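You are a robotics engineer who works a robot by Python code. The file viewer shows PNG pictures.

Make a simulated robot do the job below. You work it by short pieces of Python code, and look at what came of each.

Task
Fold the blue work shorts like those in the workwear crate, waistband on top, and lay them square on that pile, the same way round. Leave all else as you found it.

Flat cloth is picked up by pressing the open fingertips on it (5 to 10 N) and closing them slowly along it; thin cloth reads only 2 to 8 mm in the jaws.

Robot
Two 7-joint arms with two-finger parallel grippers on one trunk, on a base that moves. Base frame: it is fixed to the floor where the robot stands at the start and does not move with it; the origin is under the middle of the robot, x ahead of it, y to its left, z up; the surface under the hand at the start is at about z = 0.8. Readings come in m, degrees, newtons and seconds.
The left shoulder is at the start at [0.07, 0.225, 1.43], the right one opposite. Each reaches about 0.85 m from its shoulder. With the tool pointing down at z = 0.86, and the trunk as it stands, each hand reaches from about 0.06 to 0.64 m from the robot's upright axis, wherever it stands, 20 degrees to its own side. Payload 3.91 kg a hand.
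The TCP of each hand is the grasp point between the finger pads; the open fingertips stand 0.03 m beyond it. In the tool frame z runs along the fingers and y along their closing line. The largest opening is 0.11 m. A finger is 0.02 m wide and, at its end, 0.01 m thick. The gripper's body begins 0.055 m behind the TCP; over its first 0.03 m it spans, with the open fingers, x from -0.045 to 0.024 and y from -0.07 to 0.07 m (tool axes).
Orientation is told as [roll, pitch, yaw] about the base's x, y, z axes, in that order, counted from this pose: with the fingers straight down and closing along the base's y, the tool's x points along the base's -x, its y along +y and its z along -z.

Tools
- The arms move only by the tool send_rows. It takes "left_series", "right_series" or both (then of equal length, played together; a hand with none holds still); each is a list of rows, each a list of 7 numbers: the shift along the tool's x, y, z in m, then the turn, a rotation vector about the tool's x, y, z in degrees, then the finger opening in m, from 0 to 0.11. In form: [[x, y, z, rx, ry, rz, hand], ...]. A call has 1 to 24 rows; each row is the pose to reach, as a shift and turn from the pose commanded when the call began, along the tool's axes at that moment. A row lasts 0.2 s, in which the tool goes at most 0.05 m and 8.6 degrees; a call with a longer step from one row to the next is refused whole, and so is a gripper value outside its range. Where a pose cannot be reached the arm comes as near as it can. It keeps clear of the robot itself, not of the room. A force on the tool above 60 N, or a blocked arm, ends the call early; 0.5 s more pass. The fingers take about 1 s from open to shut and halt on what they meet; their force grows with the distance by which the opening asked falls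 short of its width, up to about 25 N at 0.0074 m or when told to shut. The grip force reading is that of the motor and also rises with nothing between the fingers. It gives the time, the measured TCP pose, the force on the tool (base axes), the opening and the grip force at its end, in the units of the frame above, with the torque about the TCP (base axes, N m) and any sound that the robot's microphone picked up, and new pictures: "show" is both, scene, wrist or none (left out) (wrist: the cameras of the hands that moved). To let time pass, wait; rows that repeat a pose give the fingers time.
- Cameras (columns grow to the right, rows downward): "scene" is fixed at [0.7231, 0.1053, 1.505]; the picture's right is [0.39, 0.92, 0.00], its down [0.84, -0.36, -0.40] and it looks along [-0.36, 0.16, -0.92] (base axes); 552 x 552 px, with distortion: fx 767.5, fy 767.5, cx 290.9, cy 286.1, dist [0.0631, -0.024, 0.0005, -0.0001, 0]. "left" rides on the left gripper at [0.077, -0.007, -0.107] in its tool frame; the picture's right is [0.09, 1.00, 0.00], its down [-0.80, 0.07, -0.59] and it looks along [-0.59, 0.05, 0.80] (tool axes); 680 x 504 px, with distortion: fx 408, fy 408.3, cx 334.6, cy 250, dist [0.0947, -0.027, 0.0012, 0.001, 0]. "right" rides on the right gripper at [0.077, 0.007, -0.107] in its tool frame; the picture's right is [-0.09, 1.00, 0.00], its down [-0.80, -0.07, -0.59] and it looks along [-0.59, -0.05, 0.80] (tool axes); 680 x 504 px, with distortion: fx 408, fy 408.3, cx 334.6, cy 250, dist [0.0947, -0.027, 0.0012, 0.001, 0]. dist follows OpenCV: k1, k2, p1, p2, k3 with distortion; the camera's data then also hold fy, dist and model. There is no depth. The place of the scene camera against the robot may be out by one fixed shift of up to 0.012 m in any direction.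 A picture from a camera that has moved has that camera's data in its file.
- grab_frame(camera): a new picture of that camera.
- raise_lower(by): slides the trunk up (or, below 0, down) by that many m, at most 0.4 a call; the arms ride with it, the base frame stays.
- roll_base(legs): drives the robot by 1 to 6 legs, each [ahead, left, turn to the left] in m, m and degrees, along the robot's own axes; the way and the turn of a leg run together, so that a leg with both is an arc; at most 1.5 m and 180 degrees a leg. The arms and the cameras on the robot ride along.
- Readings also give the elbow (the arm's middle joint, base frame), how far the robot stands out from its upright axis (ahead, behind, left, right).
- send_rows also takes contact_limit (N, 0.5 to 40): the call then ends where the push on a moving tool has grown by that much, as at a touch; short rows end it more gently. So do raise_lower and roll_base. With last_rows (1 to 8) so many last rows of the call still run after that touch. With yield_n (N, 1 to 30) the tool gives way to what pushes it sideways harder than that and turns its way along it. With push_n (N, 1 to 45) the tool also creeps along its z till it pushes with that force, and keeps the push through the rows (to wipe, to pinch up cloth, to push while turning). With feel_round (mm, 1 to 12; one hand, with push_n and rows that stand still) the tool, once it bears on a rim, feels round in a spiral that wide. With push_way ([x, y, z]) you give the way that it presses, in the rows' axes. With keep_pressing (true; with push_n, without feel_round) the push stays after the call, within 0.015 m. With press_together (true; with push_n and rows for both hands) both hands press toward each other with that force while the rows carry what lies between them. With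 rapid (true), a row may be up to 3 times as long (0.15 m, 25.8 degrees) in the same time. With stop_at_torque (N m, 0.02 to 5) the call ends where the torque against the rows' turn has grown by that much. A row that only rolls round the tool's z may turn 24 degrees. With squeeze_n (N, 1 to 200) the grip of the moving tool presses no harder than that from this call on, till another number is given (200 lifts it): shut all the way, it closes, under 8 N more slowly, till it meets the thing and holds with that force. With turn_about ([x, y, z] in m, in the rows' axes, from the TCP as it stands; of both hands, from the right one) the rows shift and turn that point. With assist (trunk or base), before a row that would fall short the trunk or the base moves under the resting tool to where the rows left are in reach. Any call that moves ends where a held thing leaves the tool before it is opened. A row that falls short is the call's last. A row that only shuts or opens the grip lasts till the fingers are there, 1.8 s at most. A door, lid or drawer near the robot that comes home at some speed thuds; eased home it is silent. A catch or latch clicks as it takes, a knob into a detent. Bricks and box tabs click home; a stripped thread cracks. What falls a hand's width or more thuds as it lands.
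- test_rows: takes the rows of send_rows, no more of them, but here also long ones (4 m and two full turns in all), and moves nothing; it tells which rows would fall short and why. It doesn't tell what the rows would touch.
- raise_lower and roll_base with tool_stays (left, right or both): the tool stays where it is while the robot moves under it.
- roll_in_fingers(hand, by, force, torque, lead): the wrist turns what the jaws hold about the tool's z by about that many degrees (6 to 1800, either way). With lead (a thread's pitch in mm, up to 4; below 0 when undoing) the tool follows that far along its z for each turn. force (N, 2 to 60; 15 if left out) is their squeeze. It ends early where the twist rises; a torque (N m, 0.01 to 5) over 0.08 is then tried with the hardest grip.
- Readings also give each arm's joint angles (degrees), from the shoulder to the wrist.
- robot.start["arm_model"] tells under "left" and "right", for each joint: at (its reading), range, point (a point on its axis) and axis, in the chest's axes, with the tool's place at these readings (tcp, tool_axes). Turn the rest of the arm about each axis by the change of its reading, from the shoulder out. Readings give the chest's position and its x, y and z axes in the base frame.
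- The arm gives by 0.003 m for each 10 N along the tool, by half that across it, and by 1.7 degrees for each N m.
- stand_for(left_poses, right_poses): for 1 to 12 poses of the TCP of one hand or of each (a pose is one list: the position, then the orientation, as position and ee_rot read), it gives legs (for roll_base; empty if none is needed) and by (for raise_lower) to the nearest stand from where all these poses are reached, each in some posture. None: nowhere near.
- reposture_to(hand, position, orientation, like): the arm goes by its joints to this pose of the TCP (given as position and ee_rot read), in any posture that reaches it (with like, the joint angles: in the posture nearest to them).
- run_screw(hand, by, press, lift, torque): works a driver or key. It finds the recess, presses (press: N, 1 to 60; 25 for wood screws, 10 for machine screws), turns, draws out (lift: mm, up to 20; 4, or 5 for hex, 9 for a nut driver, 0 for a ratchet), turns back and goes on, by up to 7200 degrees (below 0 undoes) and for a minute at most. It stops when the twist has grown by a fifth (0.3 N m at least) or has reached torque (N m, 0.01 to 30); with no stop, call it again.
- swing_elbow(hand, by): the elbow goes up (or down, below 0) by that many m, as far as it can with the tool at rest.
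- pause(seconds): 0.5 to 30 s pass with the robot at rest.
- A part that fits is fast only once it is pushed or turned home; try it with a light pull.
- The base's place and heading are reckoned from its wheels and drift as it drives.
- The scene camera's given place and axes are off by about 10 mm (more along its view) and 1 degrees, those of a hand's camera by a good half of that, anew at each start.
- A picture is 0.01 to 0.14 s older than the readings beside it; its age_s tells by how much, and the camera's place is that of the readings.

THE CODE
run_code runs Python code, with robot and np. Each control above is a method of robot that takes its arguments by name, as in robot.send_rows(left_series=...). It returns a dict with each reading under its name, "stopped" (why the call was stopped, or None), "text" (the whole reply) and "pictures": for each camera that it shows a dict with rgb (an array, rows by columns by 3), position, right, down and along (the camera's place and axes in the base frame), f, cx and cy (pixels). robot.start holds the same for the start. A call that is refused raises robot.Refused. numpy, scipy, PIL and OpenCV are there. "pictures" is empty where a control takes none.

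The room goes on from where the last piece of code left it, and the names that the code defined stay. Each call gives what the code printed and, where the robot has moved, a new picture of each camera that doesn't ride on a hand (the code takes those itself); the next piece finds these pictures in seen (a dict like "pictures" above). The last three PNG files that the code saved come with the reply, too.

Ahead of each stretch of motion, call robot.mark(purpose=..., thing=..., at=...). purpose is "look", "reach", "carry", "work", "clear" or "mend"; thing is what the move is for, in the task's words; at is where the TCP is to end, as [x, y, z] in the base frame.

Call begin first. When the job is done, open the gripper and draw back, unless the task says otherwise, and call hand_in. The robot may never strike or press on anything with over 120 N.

Request:
begin()

```text
The code runs in /workdir/runs/start0.
clock: 0.0
left_position: [0.4015, 0.3181, 0.9579]
left_ee_rot: [0.0, 0.0, -0.1]
left_ft_force: [0.0, 0.0, 0.0]
left_moment: [0.0, 0.0, 0.0]
left_width: 0.11
left_grasp_force: 0.1
left_joint angles: [-7.2, -2.1, 15.7, 103.8, -0.3, -96.1, -15.6]
left_elbow: [0.052, 0.22, 1.13]
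right_position: [0.4769, -0.0196, 1.0205]
right_ee_rot: [0.0, 0.0, 0.0]
right_ft_force: [0.0, 0.0, 0.0]
right_moment: [0.0, 0.0, 0.0]
right_width: 0.11
right_grasp_force: 0.1
right_joint angles: [14.6, -5.3, -29.6, 88.4, 10.9, -103.8, 19.3]
right_elbow: [0.162, -0.187, 1.146]
trunk travel left (down, up): [-0.925, 0.015]
robot x, y, heading: [-0.0022, 0.0001, -0.2]
stands out: [0.52, 0.26, 0.39, 0.28]
chest position: [0.0043, 0.0013, 1.4299]
chest axes: [[1.0, 0.0, -0.003], [0.0, 1.0, -0.0009], [0.003, 0.0009, 1.0]]
at 0 s; pictures: scene
```

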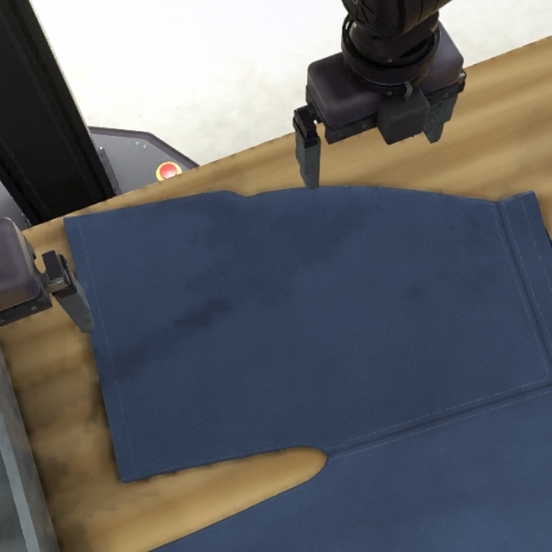

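```python
from PIL import Image
import json
print(robot.start.keys())
print(robot.start['arm_model'])
pics={}
for c in ['scene','left','right']:
    r=robot.grab_frame(camera=c)
    p=r['pictures'][c]
    pics[c]=p
    Image.fromarray(p['rgb']).save(f'{c}0.png')
    print(c,{k:v for k,v in p.items() if k!='rgb'})
```

```text
dict_keys(['stopped', 'text', 'clock', 'left_position', 'left_ee_rot', 'left_ft_force', 'left_moment', 'left_width', 'left_grasp_force', 'left_joint angles', 'left_elbow', 'right_position', 'right_ee_rot', 'right_ft_force', 'right_moment', 'right_width', 'right_grasp_force', 'right_joint angles', 'right_elbow', 'trunk travel left (down, up)', 'robot x, y, heading', 'stands out', 'chest position', 'chest axes', 'pictures', 'arm_model'])
{'left': {'at': [-7.18, -2.08, 15.66, 103.76, -0.31, -96.15, -15.57], 'range': [[-66.0, 170.0], [-23.0, 147.0], [-147.0, 147.0], [2.0, 144.0], [-84.0, 84.0], [-115.0, 115.0], [-172.0, 172.0]], 'point': [[0.0657, 0.1537, 0.0005], [0.0657, 0.2237, 0.0006], [0.0548, 0.2205, -0.0887], [0.0483, 0.2185, -0.2995], [0.3229, 0.2962, -0.2873], [0.3947, 0.3161, -0.2788], [0.395, 0.3161, -0.3338]], 'axis': [[0.0, -1.0, -0.0009], [0.9925, 0.0001, -0.122], [0.1219, 0.0354, 0.9919], [0.2722, -0.9622, 0.0008], [-0.1086, -0.0298, 0.9936], [0.267, -0.9637, 0.0002], [-0.0054, -0.0013, 1.0]], 'slides': [False, False, False, False, False, False, False], 'tcp': [0.3958, 0.3163, -0.4688], 'tool_axes': [[-1.0, 0.0014, -0.0054], [0.0014, 1.0, 0.0013], [0.0054, 0.0013, -1.0]]}, 'right': {'at': [14.57, -5.33, -29.63, 88.39, 10.93, -103.76, 19.31], 'range': [[-66.0, 170.0], [-23.0, 147.0], [-147.0, 147.0], [2.0, 144.0], [-84.0, 84.0], [-115.0, 115.0], [-172.0, 172.0]], 'point': [[0.0657, -0.1563, 0.0002], [0.0657, -0.2263, 0.0002], [0.0885, -0.2179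, -0.0865], [0.1583, -0.1883, -0.2833], [0.4011, -0.0458, -0.2347], [0.4697, -0.0217, -0.2164], [0.47, -0.0216, -0.2714]], 'axis': [[0.0, -1.0, -0.0009], [-0.9671, 0.0002, -0.2545], [0.2534, 0.0938, -0.9628], [0.4987, -0.8655, 0.0469], [0.23, 0.0799, -0.9699], [0.3312, -0.9435, 0.0008], [0.0058, 0.0012, -1.0]], 'slides': [False, False, False, False, False, False, False], 'tcp': [0.4708, -0.0215, -0.4064], 'tool_axes': [[-1.0, -0.0006, -0.0058], [-0.0006, 1.0, 0.0012], [0.0058, 0.0012, -1.0]]}}
scene {'position': array([0.7231, 0.1053, 1.505 ]), 'right': array([0.3917, 0.9201, 0.    ]), 'down': array([ 0.8449, -0.3597, -0.3958]), 'along': array([-0.3642,  0.1551, -0.9183]), 'f': 767.5, 'cx': 290.9, 'cy': 286.1, 'fy': 767.5, 'dist': array([ 0.0631, -0.024 ,  0.0005, -0.0001,  0.    ]), 'model': 'radial', 'age_s': 0.042}
left {'position': array([0.3248, 0.3127, 1.0639]), 'right': array([-8.700e-02,  9.962e-01,  2.000e-04]), 'down': array([0.8013, 0.0699, 0.5941]), 'along': array([ 0.5919,  0.0518, -0.8043]), 'f': 408.0, 'cx': 334.6, 'cy': 250.0, 'fy': 408.3, 'dist': array([ 0.0947, -0.027 ,  0.0012,  0.001 ,  0.    ]), 'model': 'radial', 'age_s': 0.033}
right {'position': array([ 0.4001, -0.0124,  1.1276]), 'right': array([8.700e-02, 9.962e-01, 2.000e-04]), 'down': array([ 0.8012, -0.0701,  0.5943]), 'along': array([ 0.5921, -0.0516, -0.8043]), 'f': 408.0, 'cx': 334.6, 'cy': 250.0, 'fy': 408.3, 'dist': array([ 0.0947, -0.027 ,  0.0012,  0.001 ,  0.    ]), 'model': 'radial', 'age_s': 0.032}
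at 0 s; pictures: scene0.png, left0.png, right0.png
```

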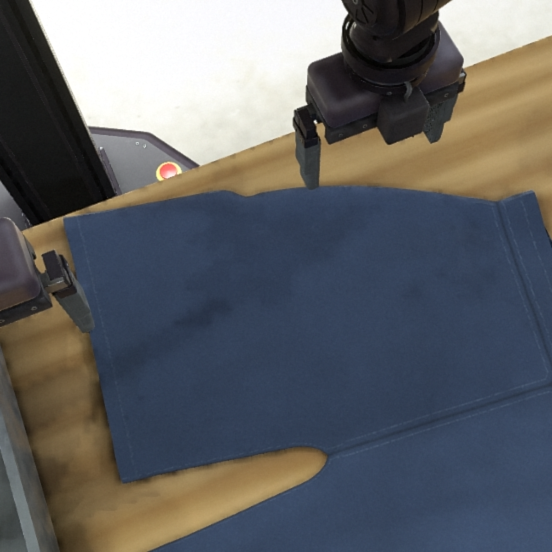

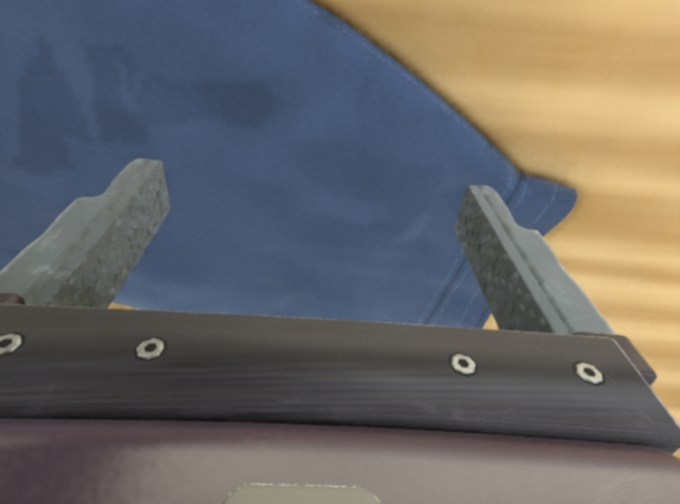

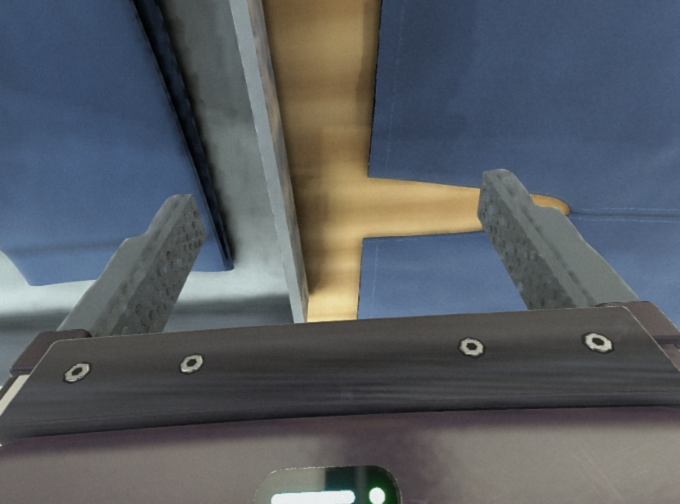

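```python
import cv2
from scipy.spatial.transform import Rotation as Rot
def proj(p,P):
    P=np.asarray(P,float); d=P-np.asarray(p['position'])
    X=d@np.asarray(p['right']);Y=d@np.asarray(p['down']);Z=d@np.asarray(p['along'])
    Zs=np.where(Z>1e-3,Z,1e-3)
    x=X/Zs;y=Y/Zs;k1,k2,p1,p2,k3=p['dist']
    r2=x*x+y*y;f=1+k1*r2+k2*r2*r2+k3*r2**3
    xd=x*f+2*p1*x*y+p2*(r2+2*x*x);yd=y*f+p1*(r2+2*y*y)+2*p2*x*y
    u=p['f']*xd+p['cx'];v=p['fy']*yd+p['cy']
    bad=(Z<1e-3)|(r2>1.6)
    return np.stack([np.where(bad,-9999,u),np.where(bad,-9999,v)],-1)
def ray(p,uv):
    K=np.array([[p['f'],0,p['cx']],[0,p['fy'],p['cy']],[0,0,1.]])
    n=cv2.undistortPoints(np.array(uv,float).reshape(-1,1,2),K,np.asarray(p['dist'],float)).reshape(-1,2)
    d=n[:,:1]*p['right']+n[:,1:]*p['down']+p['along']
    return d/np.linalg.norm(d,axis=1,keepdims=True)
def bp(p,uv,z=0.8):
    d=ray(p,uv);o=np.asarray(p['position'])
    return o+d*((z-o[2])/d[:,2:3])
def tri(obs):
    A=np.zeros((3,3));b=np.zeros(3)
    for p,uv in obs:
        d=ray(p,[uv])[0];M=np.eye(3)-np.outer(d,d);A+=M;b+=M@p['position']
    X=np.linalg.solve(A,b)
    return X,[np.round(proj(p,X)-uv,1) for p,uv in obs]
def ortho(p,z=0.8,xr=(0.15,1.05),yr=(-0.55,0.75),s=800,grid=True):
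    H=int((xr[1]-xr[0])*s);W=int((yr[1]-yr[0])*s)
    xs=xr[1]-np.arange(H)/s;ys=yr[1]-np.arange(W)/s
    X,Y=np.meshgrid(xs,ys,indexing='ij')
    uv=proj(p,np.stack([X,Y,np.full_like(X,z)],-1)).astype(np.float32)
    im=cv2.remap(p['rgb'],uv[...,0],uv[...,1],cv2.INTER_CUBIC)
    if grid:
        ov=im.copy()
        for x in np.arange(np.ceil(xr[0]*10)/10,xr[1],0.1):
            r=int(round((xr[1]-x)*s));cv2.line(ov,(0,r),(W,r),(255,255,0),1);cv2.putText(im,f'{x:.1f}',(2,r-2),0,0.45,(255,60,60),1);cv2.putText(ov,f'{x:.1f}',(2,r-2),0,0.45,(255,60,60),1)
        for y in np.arange(np.ceil(yr[0]*10)/10,yr[1],0.1):
            c=int(round((yr[1]-y)*s));cv2.line(ov,(c,0),(c,H),(255,255,0),1);cv2.putText(im,f'{y:.1f}',(c+2,12),0,0.45,(255,60,60),1);cv2.putText(ov,f'{y:.1f}',(c+2,12),0,0.45,(255,60,60),1)
        im=cv2.addWeighted(im,0.75,ov,0.25,0)
    return im
def save(im,n): Image.fromarray(im).save(n)
for c in pics: save(ortho(pics[c]),f'o_{c}.png')
```

```text
at 0 s; pictures: o_scene.png, o_left.png, o_right.png
```

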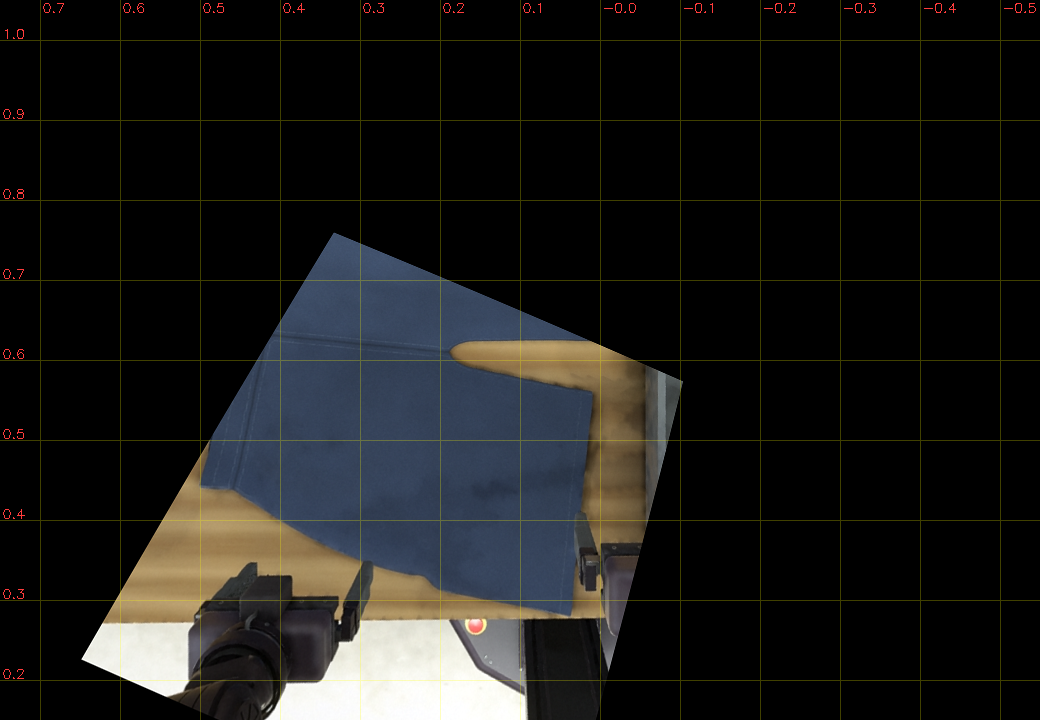

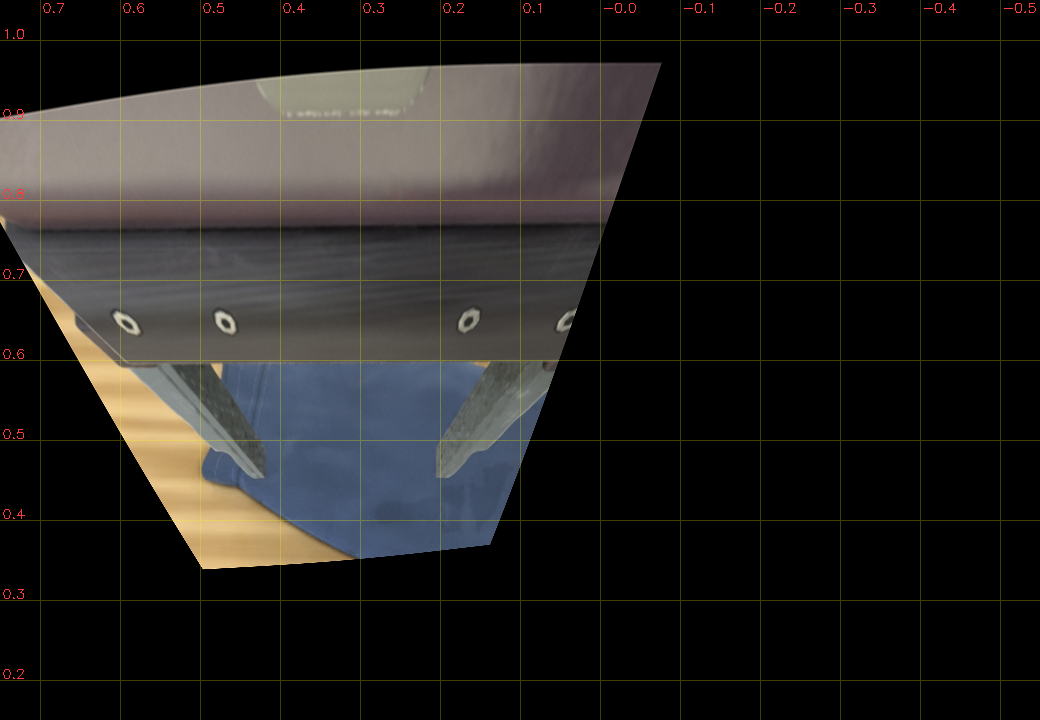

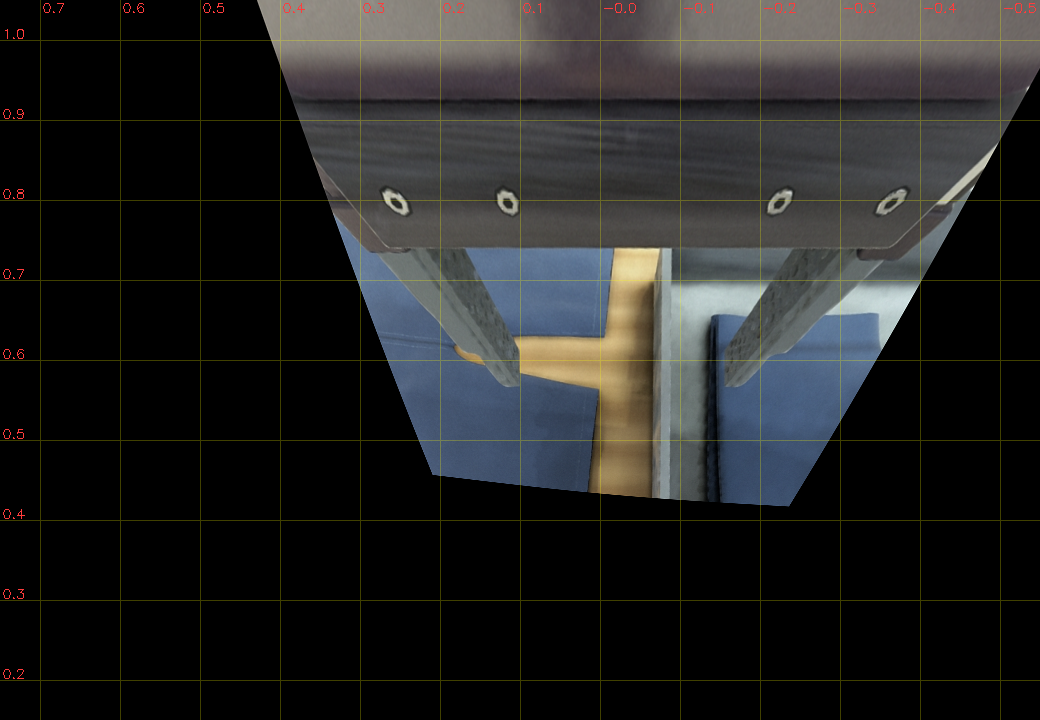

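```python
R0=np.diag([-1.,1,-1])
def Rof(rpy): return Rot.from_euler('xyz',rpy,degrees=True).as_matrix()@R0
def rpyof(R): return Rot.from_matrix(R@R0.T).as_euler('xyz',degrees=True)
last=robot.start
CMD={h:[np.array(last[h+'_position'],float),Rof(last[h+'_ee_rot']),0.11] for h in ['left','right']}
def sync(r,hands=('left','right')):
    for h in hands:
        CMD[h][0]=np.array(r[h+'_position'],float);CMD[h][1]=Rof(r[h+'_ee_rot'])
def torows(h,poses):
    p0,Rc,_=CMD[h];rows=[]
    for p,R,w in poses:
        rows.append([*map(float,Rc.T@(np.asarray(p)-p0)),*map(float,Rot.from_matrix(Rc.T@R).as_rotvec(degrees=True)),float(w)])
    return rows
def slerp(Ra,Rb,t): return Ra@Rot.from_rotvec(t*Rot.from_matrix(Ra.T@Rb).as_rotvec()).as_matrix()
def line(h,p,rpy,w,n,start=None,ease=True):
    p0,Rc,w0=start or CMD[h];R=Rof(rpy) if np.ndim(rpy)==1 else rpy;out=[]
    for i in range(1,n+1):
        t=i/n
        if ease: t=0.5*t+0.5*(3*t*t-2*t**3)
        out.append((p0+(np.asarray(p)-p0)*t,slerp(Rc,R,t),w0+(w-w0)*t))
    return out
def brief(r):
    print('stopped',r['stopped'],'clock',r['clock'])
    for h in ['left','right']:
        print(h,r[h+'_position'],r[h+'_ee_rot'],'F',r[h+'_ft_force'],'w',r[h+'_width'],'g',r[h+'_grasp_force'],'q',r[h+'_joint angles'],'el',r[h+'_elbow'])
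    print('base',r['robot x, y, heading'],'chest',r['chest position'])
def send(L=None,R=None,**kw):
    global last
    a={}
    if L: a['left_series']=torows('left',L)
    if R: a['right_series']=torows('right',R)
    r=robot.send_rows(**a,**kw);last=r
    for h,P in (('left',L),('right',R)):
        if P:
            CMD[h]=[np.array(P[-1][0],float),P[-1][1],P[-1][2]]
            if r['stopped'] or 'push_n' in kw or 'short' in r['text']: sync(r,[h])
    brief(r)
    if r['stopped'] or 'short' in r['text'] or 'sound' in r['text']: print(r['text'])
    return r
def test(L=None,R=None):
    a={}
    if L: a['left_series']=torows('left',L)
    if R: a['right_series']=torows('right',R)
    r=robot.test_rows(**a);print(r['text']);return r
def snap(tag,cams=('left','right')):
    out={}
    for c in cams:
        p=robot.grab_frame(camera=c)['pictures'][c];out[c]=p;save(p['rgb'],f'{c}_{tag}.png')
    S[tag]=out;return out
S={'0':pics}
L=line('left',[0.42,0.30,1.27],[0,0,0],0.11,9)
R=line('right',[0.33,-0.22,1.27],[0,5,0],0.11,9)
test(L,R)
```

```text
left hand would fall short: row 2, 3, 4, 5, 6, 7, 8, 9 (row 2: the arm would meet the robot's body; short by 0.021 m and 0.0 degrees; another posture of the arm reaches the last pose; with assist the robot looks for a place from which the rows are in reach)
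right hand would fall short: row 2, 3, 4, 5, 6, 7, 8, 9 (row 2: the arm would meet the robot's body; short by 0.01 m and 0.0 degrees; another posture of the arm reaches the last pose; with assist the robot looks for a place from which the rows are in reach)
at 0 s; pictures: scene
```

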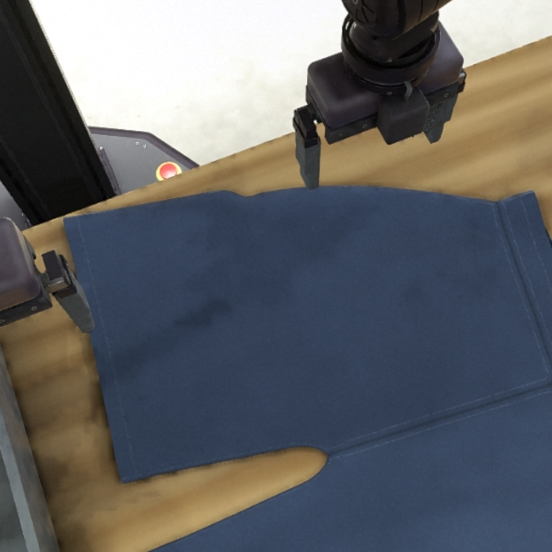

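```python
def t1(h,p,rpy,w=0.11):
    r=robot.test_rows(**{h+'_series':torows(h,[(np.array(p,float),Rof(rpy),w)])})
    print(h,p,rpy,'->',r['text'].split('\nat ')[0][:300])
    return r
for p,o in [([0.35,-0.25,1.1],[0,0,0]),([0.30,-0.25,1.05],[0,0,0]),([0.35,-0.3,1.15],[0,-10,0]),([0.45,-0.3,1.15],[0,0,0]),([0.45,-0.3,1.2],[0,0,0]),([0.45,-0.10,1.15],[0,0,-60]),([0.5,-0.05,1.15],[0,0,-90]),([0.3,-0.3,1.1],[0,0,30]),([0.3,-0.4,1.15],[0,0,30])]:
    r=t1('right',p,o)
for p,o in [([0.45,0.3,1.1],[0,0,0]),([0.5,0.3,1.15],[0,-10,0]),([0.55,0.3,1.15],[0,0,0]),([0.5,0.3,1.1],[0,-15,0])]:
    r=t1('left',p,o)
print(r.keys())
```

```text
right [0.35, -0.25, 1.1] [0, 0, 0] -> right hand would fall short: row 1 (row 1: the arm would meet the robot's body; short by 0.213 m and 0.0 degrees; another posture of the arm reaches the last pose; with assist the robot looks for a place from which the rows are in reach)
right [0.3, -0.25, 1.05] [0, 0, 0] -> right hand would fall short: row 1 (row 1: the arm would meet the robot's body; short by 0.202 m and 0.0 degrees; another posture of the arm reaches the last pose; with assist the robot looks for a place from which the rows are in reach)
right [0.35, -0.3, 1.15] [0, -10, 0] -> right hand would fall short: row 1 (row 1: the arm would meet the robot's body; short by 0.259 m and 8.0 degrees; another posture of the arm reaches the last pose; with assist the robot looks for a place from which the rows are in reach)
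right [0.45, -0.3, 1.15] [0, 0, 0] -> right hand would fall short: row 1 (row 1: the arm would meet the robot's body; short by 0.255 m and 0.0 degrees; another posture of the arm reaches the last pose; with assist the robot looks for a place from which the rows are in reach)
right [0.45, -0.3, 1.2] [0, 0, 0] -> right hand would fall short: row 1 (row 1: the arm would meet the robot's body; short by 0.286 m and 0.0 degrees; another posture of the arm reaches the last pose; with assist the robot looks for a place from which the rows are in reach)
right [0.45, -0.1, 1.15] [0, 0, -60] -> right hand would fall short: row 1 (row 1: joint 6 at its end (1 is at the shoulder); short by 0.073 m and 28.0 degrees; another posture of the arm reaches the last pose; with assist the robot looks for a place from which the rows are in reach)
right [0.5, -0.05, 1.15] [0, 0, -90] -> right hand would fall short: row 1 (row 1: joint 6 at its end (1 is at the shoulder); short by 0.05 m and 33.0 degrees; another posture of the arm reaches the last pose; with assist the robot looks for a place from which the rows are in reach)
right [0.3, -0.3, 1.1] [0, 0, 30] -> right hand would fall short: row 1 (row 1: the arm would meet the robot's body; short by 0.303 m and 27.0 degrees; another posture of the arm reaches the last pose; with assist the robot looks for a place from which the rows are in reach)
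right [0.3, -0.4, 1.15] [0, 0, 30] -> right hand would fall short: row 1 (row 1: the arm would meet the robot's body; short by 0.401 m and 28.0 degrees; another posture of the arm reaches the last pose; with assist the robot looks for a place from which the rows are in reach)
left [0.45, 0.3, 1.1] [0, 0, 0] -> left hand would fall short: row 1 (row 1: the arm would meet the robot's body; short by 0.123 m and 0.0 degrees; another posture of the arm reaches the last pose; with assist the robot looks for a place from which the rows are in reach)
left [0.5, 0.3, 1.15] [0, -10, 0] -> left hand would fall short: row 1 (row 1: the arm would meet the robot's body; short by 0.161 m and 7.0 degrees; another posture of the arm reaches the last pose; with assist the robot looks for a place from which the rows are in reach)
left [0.55, 0.3, 1.15] [0, 0, 0] -> left hand would fall short: row 1 (row 1: the arm would meet the robot's body; short by 0.205 m and 0.0 degrees; another posture of the arm reaches the last pose; with assist the robot looks for a place from which the rows are in reach)
left [0.5, 0.3, 1.1] [0, -15, 0] -> left hand would fall short: row 1 (row 1: the arm would meet the robot's body; short by 0.064 m and 6.0 degrees; another posture of the arm reaches the last pose; with assist the robot looks for a place from which the rows are in reach)
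dict_keys(['stopped', 'text', 'left hand would fall short', 'pictures'])
at 0 s; pictures: scene
```

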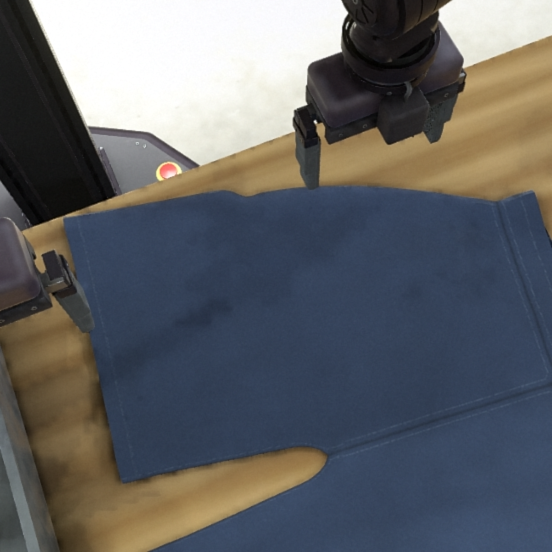

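```python
from scipy.optimize import least_squares
AM=robot.start['arm_model']
def fk(h,q,chest=None,full=False):
    m=AM[h];Rr=np.eye(3);t=np.zeros(3);pts=[]
    for i in range(7):
        a=np.array(m['axis'][i]);a=a/np.linalg.norm(a);c=np.array(m['point'][i])
        pts.append(Rr@c+t)
        Ri=Rot.from_rotvec(a*np.radians(q[i]-m['at'][i])).as_matrix()
        t=t+Rr@(c-Ri@c);Rr=Rr@Ri
    p=Rr@np.array(m['tcp'])+t;R=Rr@np.array(m['tool_axes']).T
    ch=np.array(chest if chest is not None else last['chest position'])
    if full: return p+ch,R,np.array(pts)+ch
    return p+ch,R
def ik(h,p,R,q0=None,chest=None,q6min=-104,wreg=1e-4):
    if np.ndim(R)==1:R=Rof(R)
    rg=np.array(AM[h]['range'],float);rg[5,0]=q6min
    q0=np.clip(np.array(q0 if q0 is not None else last[h+'_joint angles'],float),rg[:,0]+.5,rg[:,1]-.5)
    def f(q):
        pp,RR=fk(h,q,chest)
        return np.r_[(pp-p),0.3*Rot.from_matrix(RR@R.T).as_rotvec(),wreg*np.radians(q-q0)]
    s=least_squares(f,q0,bounds=(rg[:,0],rg[:,1]),x_scale=50)
    e=f(s.x);return np.round(s.x,1),round(float(np.linalg.norm(e[:3])),4),round(float(np.degrees(np.linalg.norm(e[3:6])/0.3)),1)
print(fk('left',last['left_joint angles']))
for p,o in [([0.35,-0.25,1.1],[0,0,0]),([0.30,-0.25,1.05],[0,0,0]),([0.35,-0.3,1.15],[0,-10,0]),([0.45,-0.3,1.15],[0,0,0]),([0.35,-0.25,1.0],[0,0,0]),([0.25,-0.25,1.15],[0,-20,0]),([0.25,-0.25,1.1],[0,-15,0])]:
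    q,e,er=ik('right',np.array(p),o);print(p,o,q,e,er,np.round(fk('right',q,full=True)[2][3],3))
```

```text
(array([0.40012721, 0.31780606, 0.96120553]), array([[-0.99999364,  0.00101231,  0.00654266],
       [ 0.00101476,  1.00000026,  0.00144889],
       [-0.00654301,  0.00144797, -0.99999297]]))
[0.35, -0.25, 1.1] [0, 0, 0] [ -22.6   -1.9    4.7  134.     0.  -104.    -5.1] 0.0316 7.5 [-0.026 -0.216  1.145]
[0.3, -0.25, 1.05] [0, 0, 0] [ -29.1   -2.9    5.4  134.5    0.  -104.    -6.2] 0.006 1.4 [-0.057 -0.211  1.158]
[0.35, -0.3, 1.15] [0, -10, 0] [ -20.3   -9.3   15.7  141.8    0.  -104.   -18.3] 0.0276 6.4 [-0.014 -0.182  1.145]
[0.45, -0.3, 1.15] [0, 0, 0] [  -0.6   -0.    11.2  117.8    0.  -104.   -11.2] 0.057 13.4 [ 0.087 -0.229  1.13 ]
[0.35, -0.25, 1.0] [0, 0, 0] [ -18.6    0.3    2.8  119.7    5.7 -101.3   -8.2] 0.0 0.0 [-0.006 -0.227  1.139]
[0.25, -0.25, 1.15] [0, -20, 0] [ -22.9   39.2  -21.9  144.    84.  -104.   -41.3] 0.0706 4.2 [-0.004 -0.409  1.204]
[0.25, -0.25, 1.1] [0, -15, 0] [-29.2  36.2 -23.9 144.   84.  -97.9 -42. ] 0.0323 2.0 [-0.034 -0.395  1.205]
at 0 s; pictures: none, as the robot has not moved
```

```python
def crop(p,box,k=3,gam=1.0,name='crop.png'):
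    im=p['rgb'][box[1]:box[3],box[0]:box[2]].astype(np.float32)/255
    im=(im**gam*255).astype(np.uint8)
    im=cv2.resize(im,None,fx=k,fy=k,interpolation=cv2.INTER_CUBIC);save(im,name);return im
crop(pics['right'],(0,0,340,340),3,0.7)
rng=np.random.default_rng(0)
def iks(h,p,o,n=12,chest=None,q6min=-104):
    out=[];rg=np.array(AM[h]['range'],float)
    for i in range(n):
        q0=rng.uniform(rg[:,0],rg[:,1]);q0[5]=-abs(q0[5]);
        q,e,er=ik(h,np.array(p),o,q0,chest,q6min)
        if e<0.002 and er<1: out.append(q)
    return out
for p,o in [([0.33,-0.22,1.15],[0,0,0]),([0.35,-0.2,1.2],[0,0,0]),([0.45,-0.05,1.2],[0,0,-90]),([0.45,-0.05,1.15],[-10,0,-60])]:
    print(p,o)
    for q in iks('right',p,o): print('   ',q,np.round(fk('right',q,full=True)[2][3],3))
```

```text
[0.33, -0.22, 1.15] [0, 0, 0]
    [-51.  127.   41.7 136.5 -63.6   4.9 164.9] [ 0.228 -0.457  1.539]
    [-34.5 147.   19.3 138.  -38.4  10.2 170.7] [ 0.23  -0.383  1.63 ]
[0.35, -0.2, 1.2] [0, 0, 0]
    [-41.6 133.7  43.  134.8 -62.3  16.7 169. ] [ 0.225 -0.433  1.583]
    [ 146.4   39.2 -147.   135.5  -51.8   19.2  171.4] [ 0.216 -0.406  1.62 ]
[0.45, -0.05, 1.2] [0, 0, -90]
[0.45, -0.05, 1.15] [-10, 0, -60]
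    [  99.2   13.8 -106.2   87.9  -84.    16.4 -137.8] [ 0.363 -0.278  1.473]
at 0 s; pictures: crop.png
```

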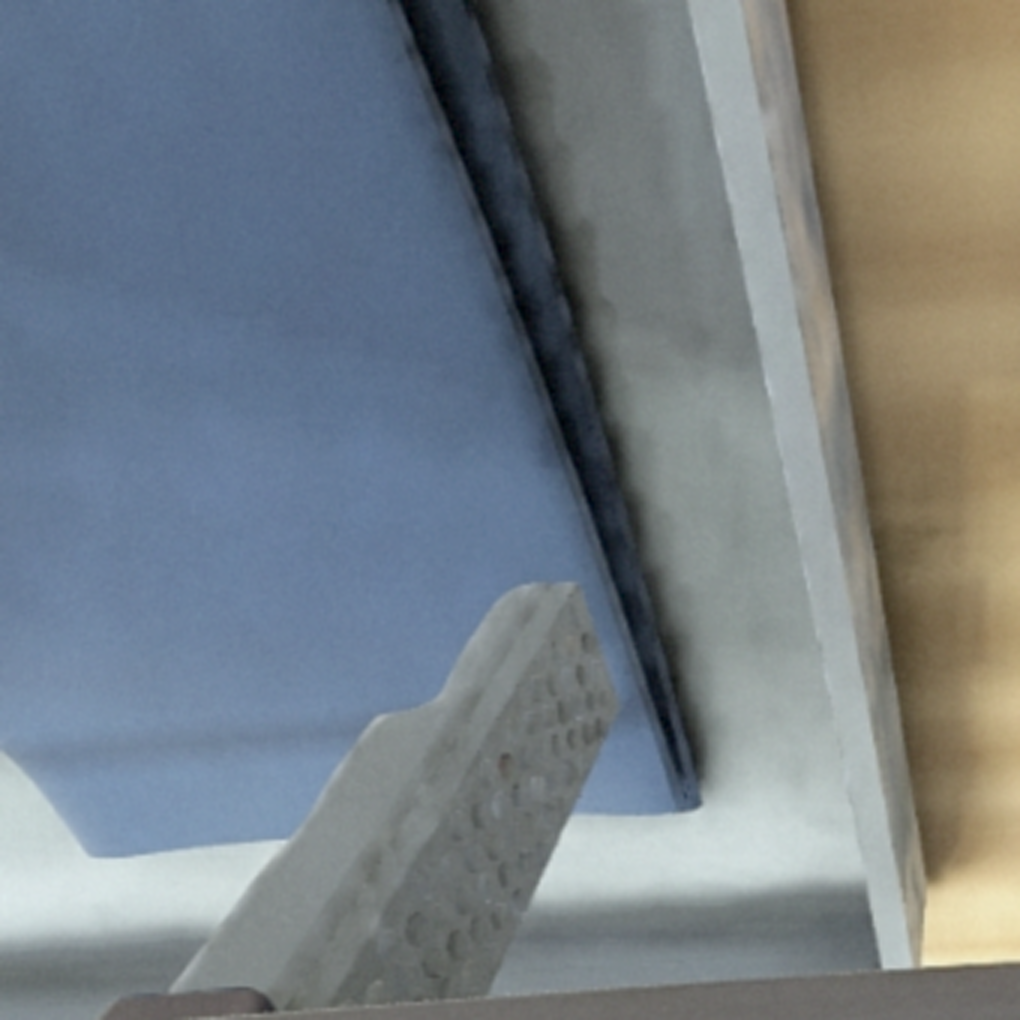

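```python
CAMT={}
for h in ['left','right']:
    p=pics[h];Rr=Rof(robot.start[h+'_ee_rot']);t=np.array(robot.start[h+'_position'])
    CAMT[h]=dict(position=Rr.T@(p['position']-t),right=Rr.T@p['right'],down=Rr.T@p['down'],along=Rr.T@p['along'])
def vcam(h,pos,R):
    c=dict(pics[h]);T=CAMT[h]
    c.update(position=pos+R@T['position'],right=R@T['right'],down=R@T['down'],along=R@T['along']);return c
MASK={}
for h,polys in {'right':[[(0,335),(55,330),(120,240),(165,195),(195,192),(208,235),(160,335),(535,310),(478,225),(480,170),(510,168),(570,210),(640,300),(680,320),(680,504),(0,504)]],'left':[[(0,270),(75,198),(135,157),(165,160),(172,205),(112,305),(497,328),(455,230),(470,183),(495,185),(550,235),(615,335),(680,380),(680,504),(0,504)]]}.items():
    m=np.ones((504,680),np.uint8);cv2.fillPoly(m,[np.array(q,np.int32) for q in polys],0);MASK[h]=m
def cover(h,pos,R,pts):
    uv=proj(vcam(h,pos,R),pts);u=uv[:,0].astype(int);v=uv[:,1].astype(int)
    ok=(u>=0)&(u<680)&(v>=0)&(v<504);return MASK[h][v[ok],u[ok]].sum()/len(pts)
def gridpts(x,y,z): 
    X,Y=np.meshgrid(np.linspace(*x,12),np.linspace(*y,12));return np.c_[X.ravel(),Y.ravel(),np.full(X.size,z)]
for h,pts in [('right',gridpts((0.3,0.72),(-0.5,-0.08),0.82)),('left',gridpts((0.55,1.0),(-0.05,0.55),0.8))]:
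    q0=np.array(last[h+'_joint angles']);res=[]
    rg=np.array(AM[h]['range'],float);rg[5,0]=-102;rg[3,1]=135;rg[1,0]=-8
    best=q0.copy();bs=-9
    for it in range(5000):
        q=np.clip((best if it>1500 else q0)+rng.normal(size=7)*np.array([20,12,25,20,20,15,40])*(1 if it<=1500 else 0.2),rg[:,0],rg[:,1])
        p,R=fk(h,q)
        if p[2]<0.97: continue
        s=cover(h,p,R,pts)-0.0012*np.linalg.norm(q-q0)
        if s>bs: bs=s;best=q
    p,R=fk(h,best);print(h,np.round(best),np.round(p,3),np.round(rpyof(R)),cover(h,p,R,pts))
print(robot.stand_for(left_poses=[[0.80,0.44,0.83,0,0,0]],right_poses=[[0.88,-0.01,0.83,0,0,0]])['text'])
print(robot.stand_for(left_poses=[[0.80,0.44,0.83,0,-35,0]],right_poses=[[0.87,-0.01,0.83,0,-35,0]])['text'])
```

```text
right [ -14.   12.  -19.  135.   10. -102.   59.] [ 0.375 -0.154  1.108] [ 13. -10. -47.] 0.8472222222222222
left [ -12.    2.   -2.  135.   -9. -102.   -5.] [0.41  0.213 1.137] [  8. -20. -17.] 0.9236111111111112
legs: [[0.3, 0.225, 0.0]]
by: -0.3
legs: [[0.225, 0.15, 0.0]]
by: -0.2
at 0 s; pictures: scene
```

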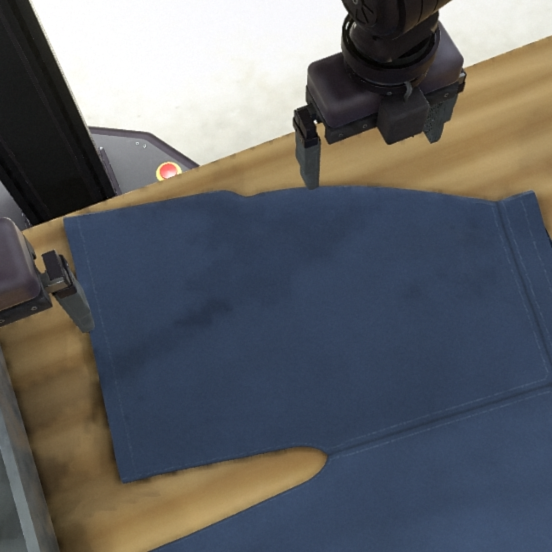

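```python
L=line('left',[0.42,0.23,1.125],[8,-21,-15],0.11,7)
R=line('right',[0.375,-0.16,1.10],[13,-11,-47],0.11,7)
# lead with the tilt so that the wrist stays inside its range
L=[(p,slerp(CMD['left'][1],L[-1][1],min(1,(i+1)/6)),w) for i,(p,_,w) in enumerate(L)]
R=[(p,slerp(CMD['right'][1],R[-1][1],min(1,(i+1)/6)),w) for i,(p,_,w) in enumerate(R)]
r=test(L,R)
if 'short' not in r['text']:
    robot.mark(purpose='look',thing='pile in the workwear crate and far leg of the blue work shorts',at=[0.375,-0.16,1.10])
    send(L,R);snap('1')
```

```text
left hand would fall short: row 7 (row 7: the arm would meet the robot's body; short by 0.013 m and 0.0 degrees; another posture of the arm reaches the last pose; with assist the robot looks for a place from which the rows are in reach)
at 0 s; pictures: scene
```

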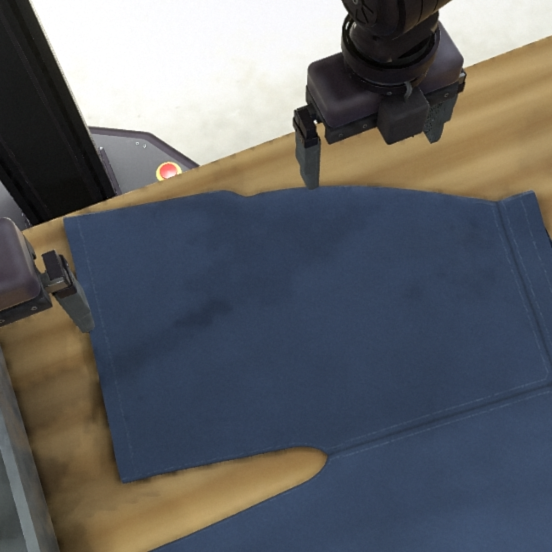

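```python
L=line('left',[0.42,0.23,1.105],[8,-22,-15],0.11,7)
L=[(p,slerp(CMD['left'][1],L[-1][1],min(1,(i+1)/6)),w) for i,(p,_,w) in enumerate(L)]
r=test(L,R)
if 'short' not in r['text']:
    robot.mark(purpose='look',thing='pile in the workwear crate and far leg of the blue work shorts',at=[0.375,-0.16,1.10])
    send(L,R);snap('1')
```

```text
every row is in reach
stopped None clock 2.6
left [0.4186, 0.2289, 1.1057] [8.1, -22.1, -15.0] F [2.2, -0.9, 0.5] w 0.11 g 0.1 q [-15.0, 3.3, -0.8, 132.1, -3.0, -93.7, -8.3] el [0.012, 0.242, 1.136]
right [0.3736, -0.1606, 1.1009] [13.1, -10.9, -46.9] F [-0.3, 0.6, -0.4] w 0.11 g 0.0 q [-10.9, 21.8, -26.7, 134.8, 30.9, -101.1, 49.2] el [0.034, -0.328, 1.15]
base [-0.0022, 0.0001, -0.2] chest [0.0029, -0.0, 1.4299]
at 3 s; pictures: scene, left_1.png, right_1.png
```

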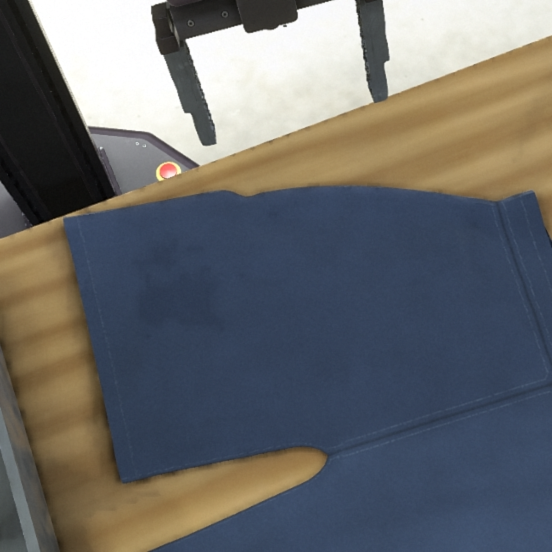

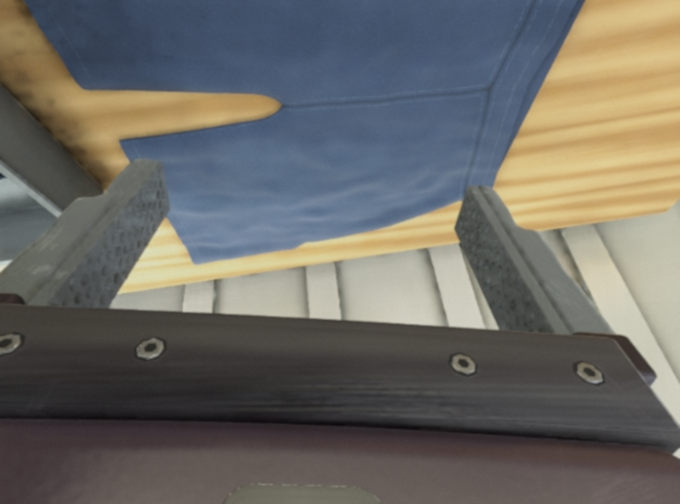

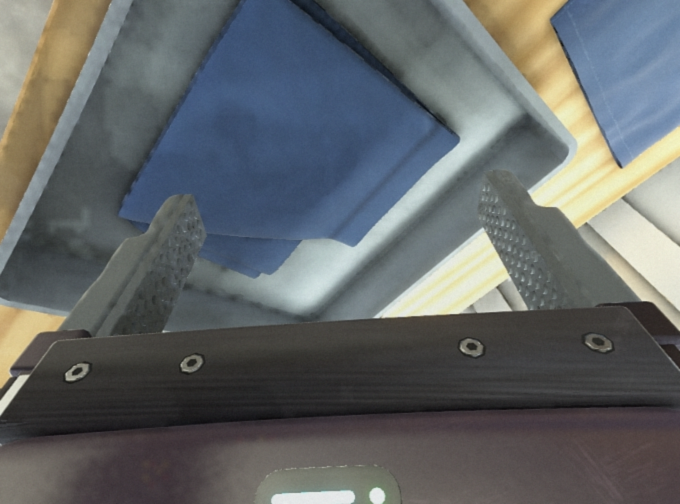

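```python
save(ortho(S['1']['left'],xr=(0.3,1.15),yr=(-0.3,0.9)),'ol.png')
save(ortho(S['1']['right'],z=0.82,xr=(0.2,0.9),yr=(-0.7,0.1),s=1300),'or.png')
crop(S['1']['right'],(80,0,600,340),2.5,0.7)
print(tri([(pics['right'],(232,268)),(S['1']['right'],(459,141))]))
print(tri([(pics['right'],(30,285)),(S['1']['right'],(354,246))]))
```

```text
(array([ 0.66323784, -0.14462491,  0.79419635]), [array([-1.1,  3. ]), array([-1. , -2.6])])
(array([ 0.64447637, -0.32881542,  0.81920545]), [array([-0.4,  1.3]), array([-0.5, -0.8])])
at 3 s; pictures: ol.png, or.png, crop.png
```

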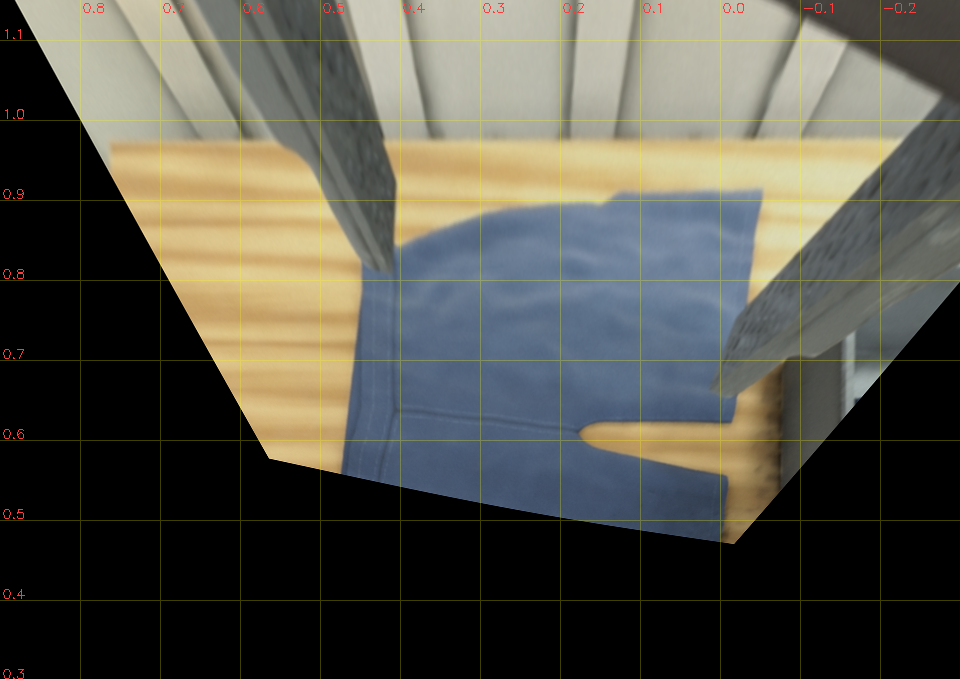

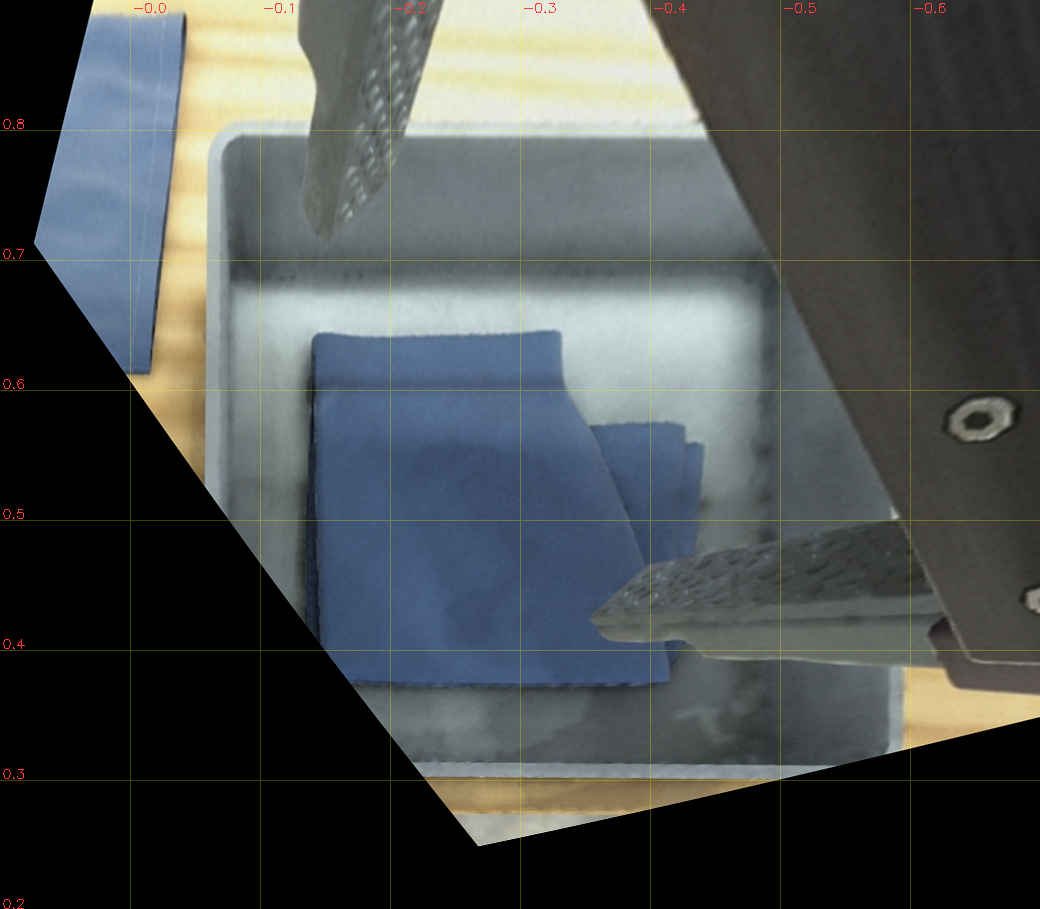

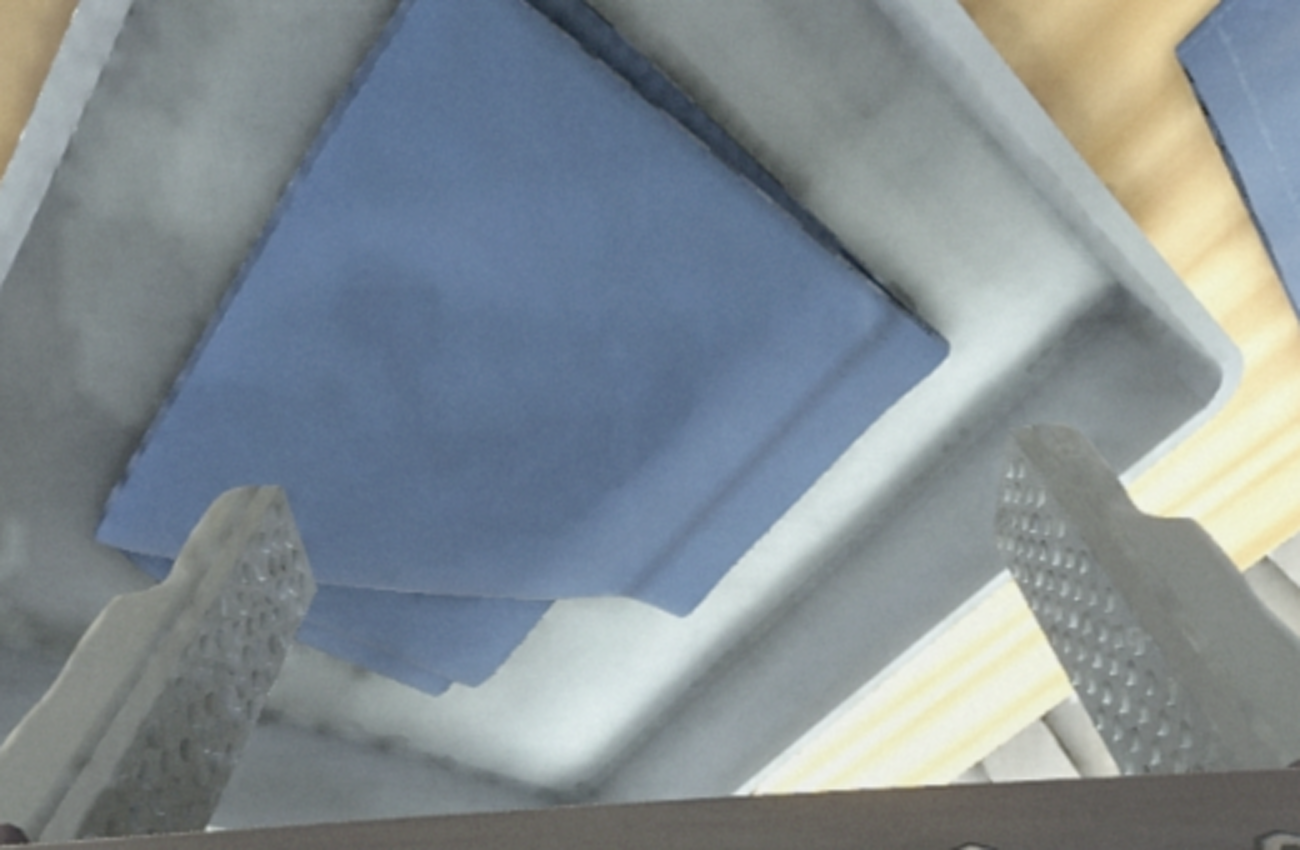

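```python
sc=robot.grab_frame(camera='scene')['pictures']['scene'];S['1']['scene']=sc
np.set_printoptions(precision=4,suppress=True)
print('scene: near hem outer, near hem inner, crotch, waist near outer, wb seam near, notch',bp(sc,[(64,218),(121,482),(328,457),(534,191),(499,202),(228,191),(246,196)]))
l1=S['1']['left']
print('left1: far hem outer, far hem inner, near hem inner, crotch, wb seam centre',bp(l1,[(195,264),(119,141),(83,88),(282,105),(490,88)]))
r1=S['1']['right']
print('right1: far hem inner, far hem outer',bp(r1,[(550,20),(620,168)]))
print('right0: near inner, far inner, crotch',bp(pics['right'],[(368,177),(362,238),(570,211)]))
print('left0: waist near outer',bp(pics['left'],[(577,192),(521,175)]))
print(tri([(sc,(328,457)),(l1,(282,105)),(pics['right'],(570,211))]))
print(tri([(sc,(121,482)),(l1,(83,88)),(pics['right'],(368,177))]))
print(tri([(r1,(620,168)),(l1,(195,264))]))
print(tri([(r1,(550,20)),(l1,(119,141)),(pics['right'],(362,238))]))
# reach as a function of base advance, trunk drop and tool tilt
for tilt in [0,15,25,35,45]:
    row=[]
    for dz in [0,0.1,0.2,0.3]:
        lo,hi=0.5,1.0
        for _ in range(9):
            m=(lo+hi)/2;Rr=Rof([0,-tilt,0]);p=np.array([m,-0.225,0.8])-0.03*Rr[:,2]
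            q,e,er=ik('right',p,Rr,[40,0,0,30,0,-60,0],chest=[0.003,0,1.43-dz])
            if e<0.001 and q[3]>15: lo=m
            else: hi=m
        row.append(round(lo,3))
    print(tilt,row)
crop(sc,(0,60,280,260),4,0.6)
```

```text
scene: near hem outer, near hem inner, crotch, waist near outer, wb seam near, notch [[0.281  0.0386 0.8   ]
 [0.5596 0.0096 0.8   ]
 [0.6125 0.1891 0.8   ]
 [0.4434 0.5017 0.8   ]
 [0.4406 0.4618 0.8   ]
 [0.3169 0.2061 0.8   ]
 [0.33   0.2213 0.8   ]]
left1: far hem outer, far hem inner, near hem inner, crotch, wb seam centre [[ 0.9126 -0.0515  0.8   ]
 [ 0.6238 -0.0142  0.8   ]
 [ 0.5545 -0.0077  0.8   ]
 [ 0.61    0.1778  0.8   ]
 [ 0.6373  0.4077  0.8   ]]
right1: far hem inner, far hem outer [[ 0.6312 -0.0102  0.8   ]
 [ 0.9194 -0.04    0.8   ]]
right0: near inner, far inner, crotch [[ 0.5644  0.0028  0.8   ]
 [ 0.6291 -0.0055  0.8   ]
 [ 0.6159  0.1833  0.8   ]]
left0: waist near outer [[0.4531 0.4961 0.8   ]
 [0.4431 0.4531 0.8   ]]
(array([0.6123, 0.1828, 0.8017]), [array([-6.3,  2.1]), array([5.1, 2. ]), array([ 1.4, -2.4])])
(array([0.5573, 0.0029, 0.8057]), [array([-9.4, -0.5]), array([11.4,  4.7]), array([ 0.2, -4.5])])
(array([ 0.8945, -0.0424,  0.8134]), [array([-1.1, -1. ]), array([0.2, 1.1])])
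(array([ 0.6222, -0.0095,  0.8074]), [array([ 1.1, -4.3]), array([2.3, 3.1]), array([-4.1, -1.2])])
0 [0.585, 0.65, 0.693, 0.5]
15 [0.636, 0.703, 0.748, 0.774]
25 [0.66, 0.731, 0.779, 0.808]
35 [0.677, 0.754, 0.805, 0.837]
45 [0.682, 0.767, 0.823, 0.859]
at 3 s; pictures: crop.png
```

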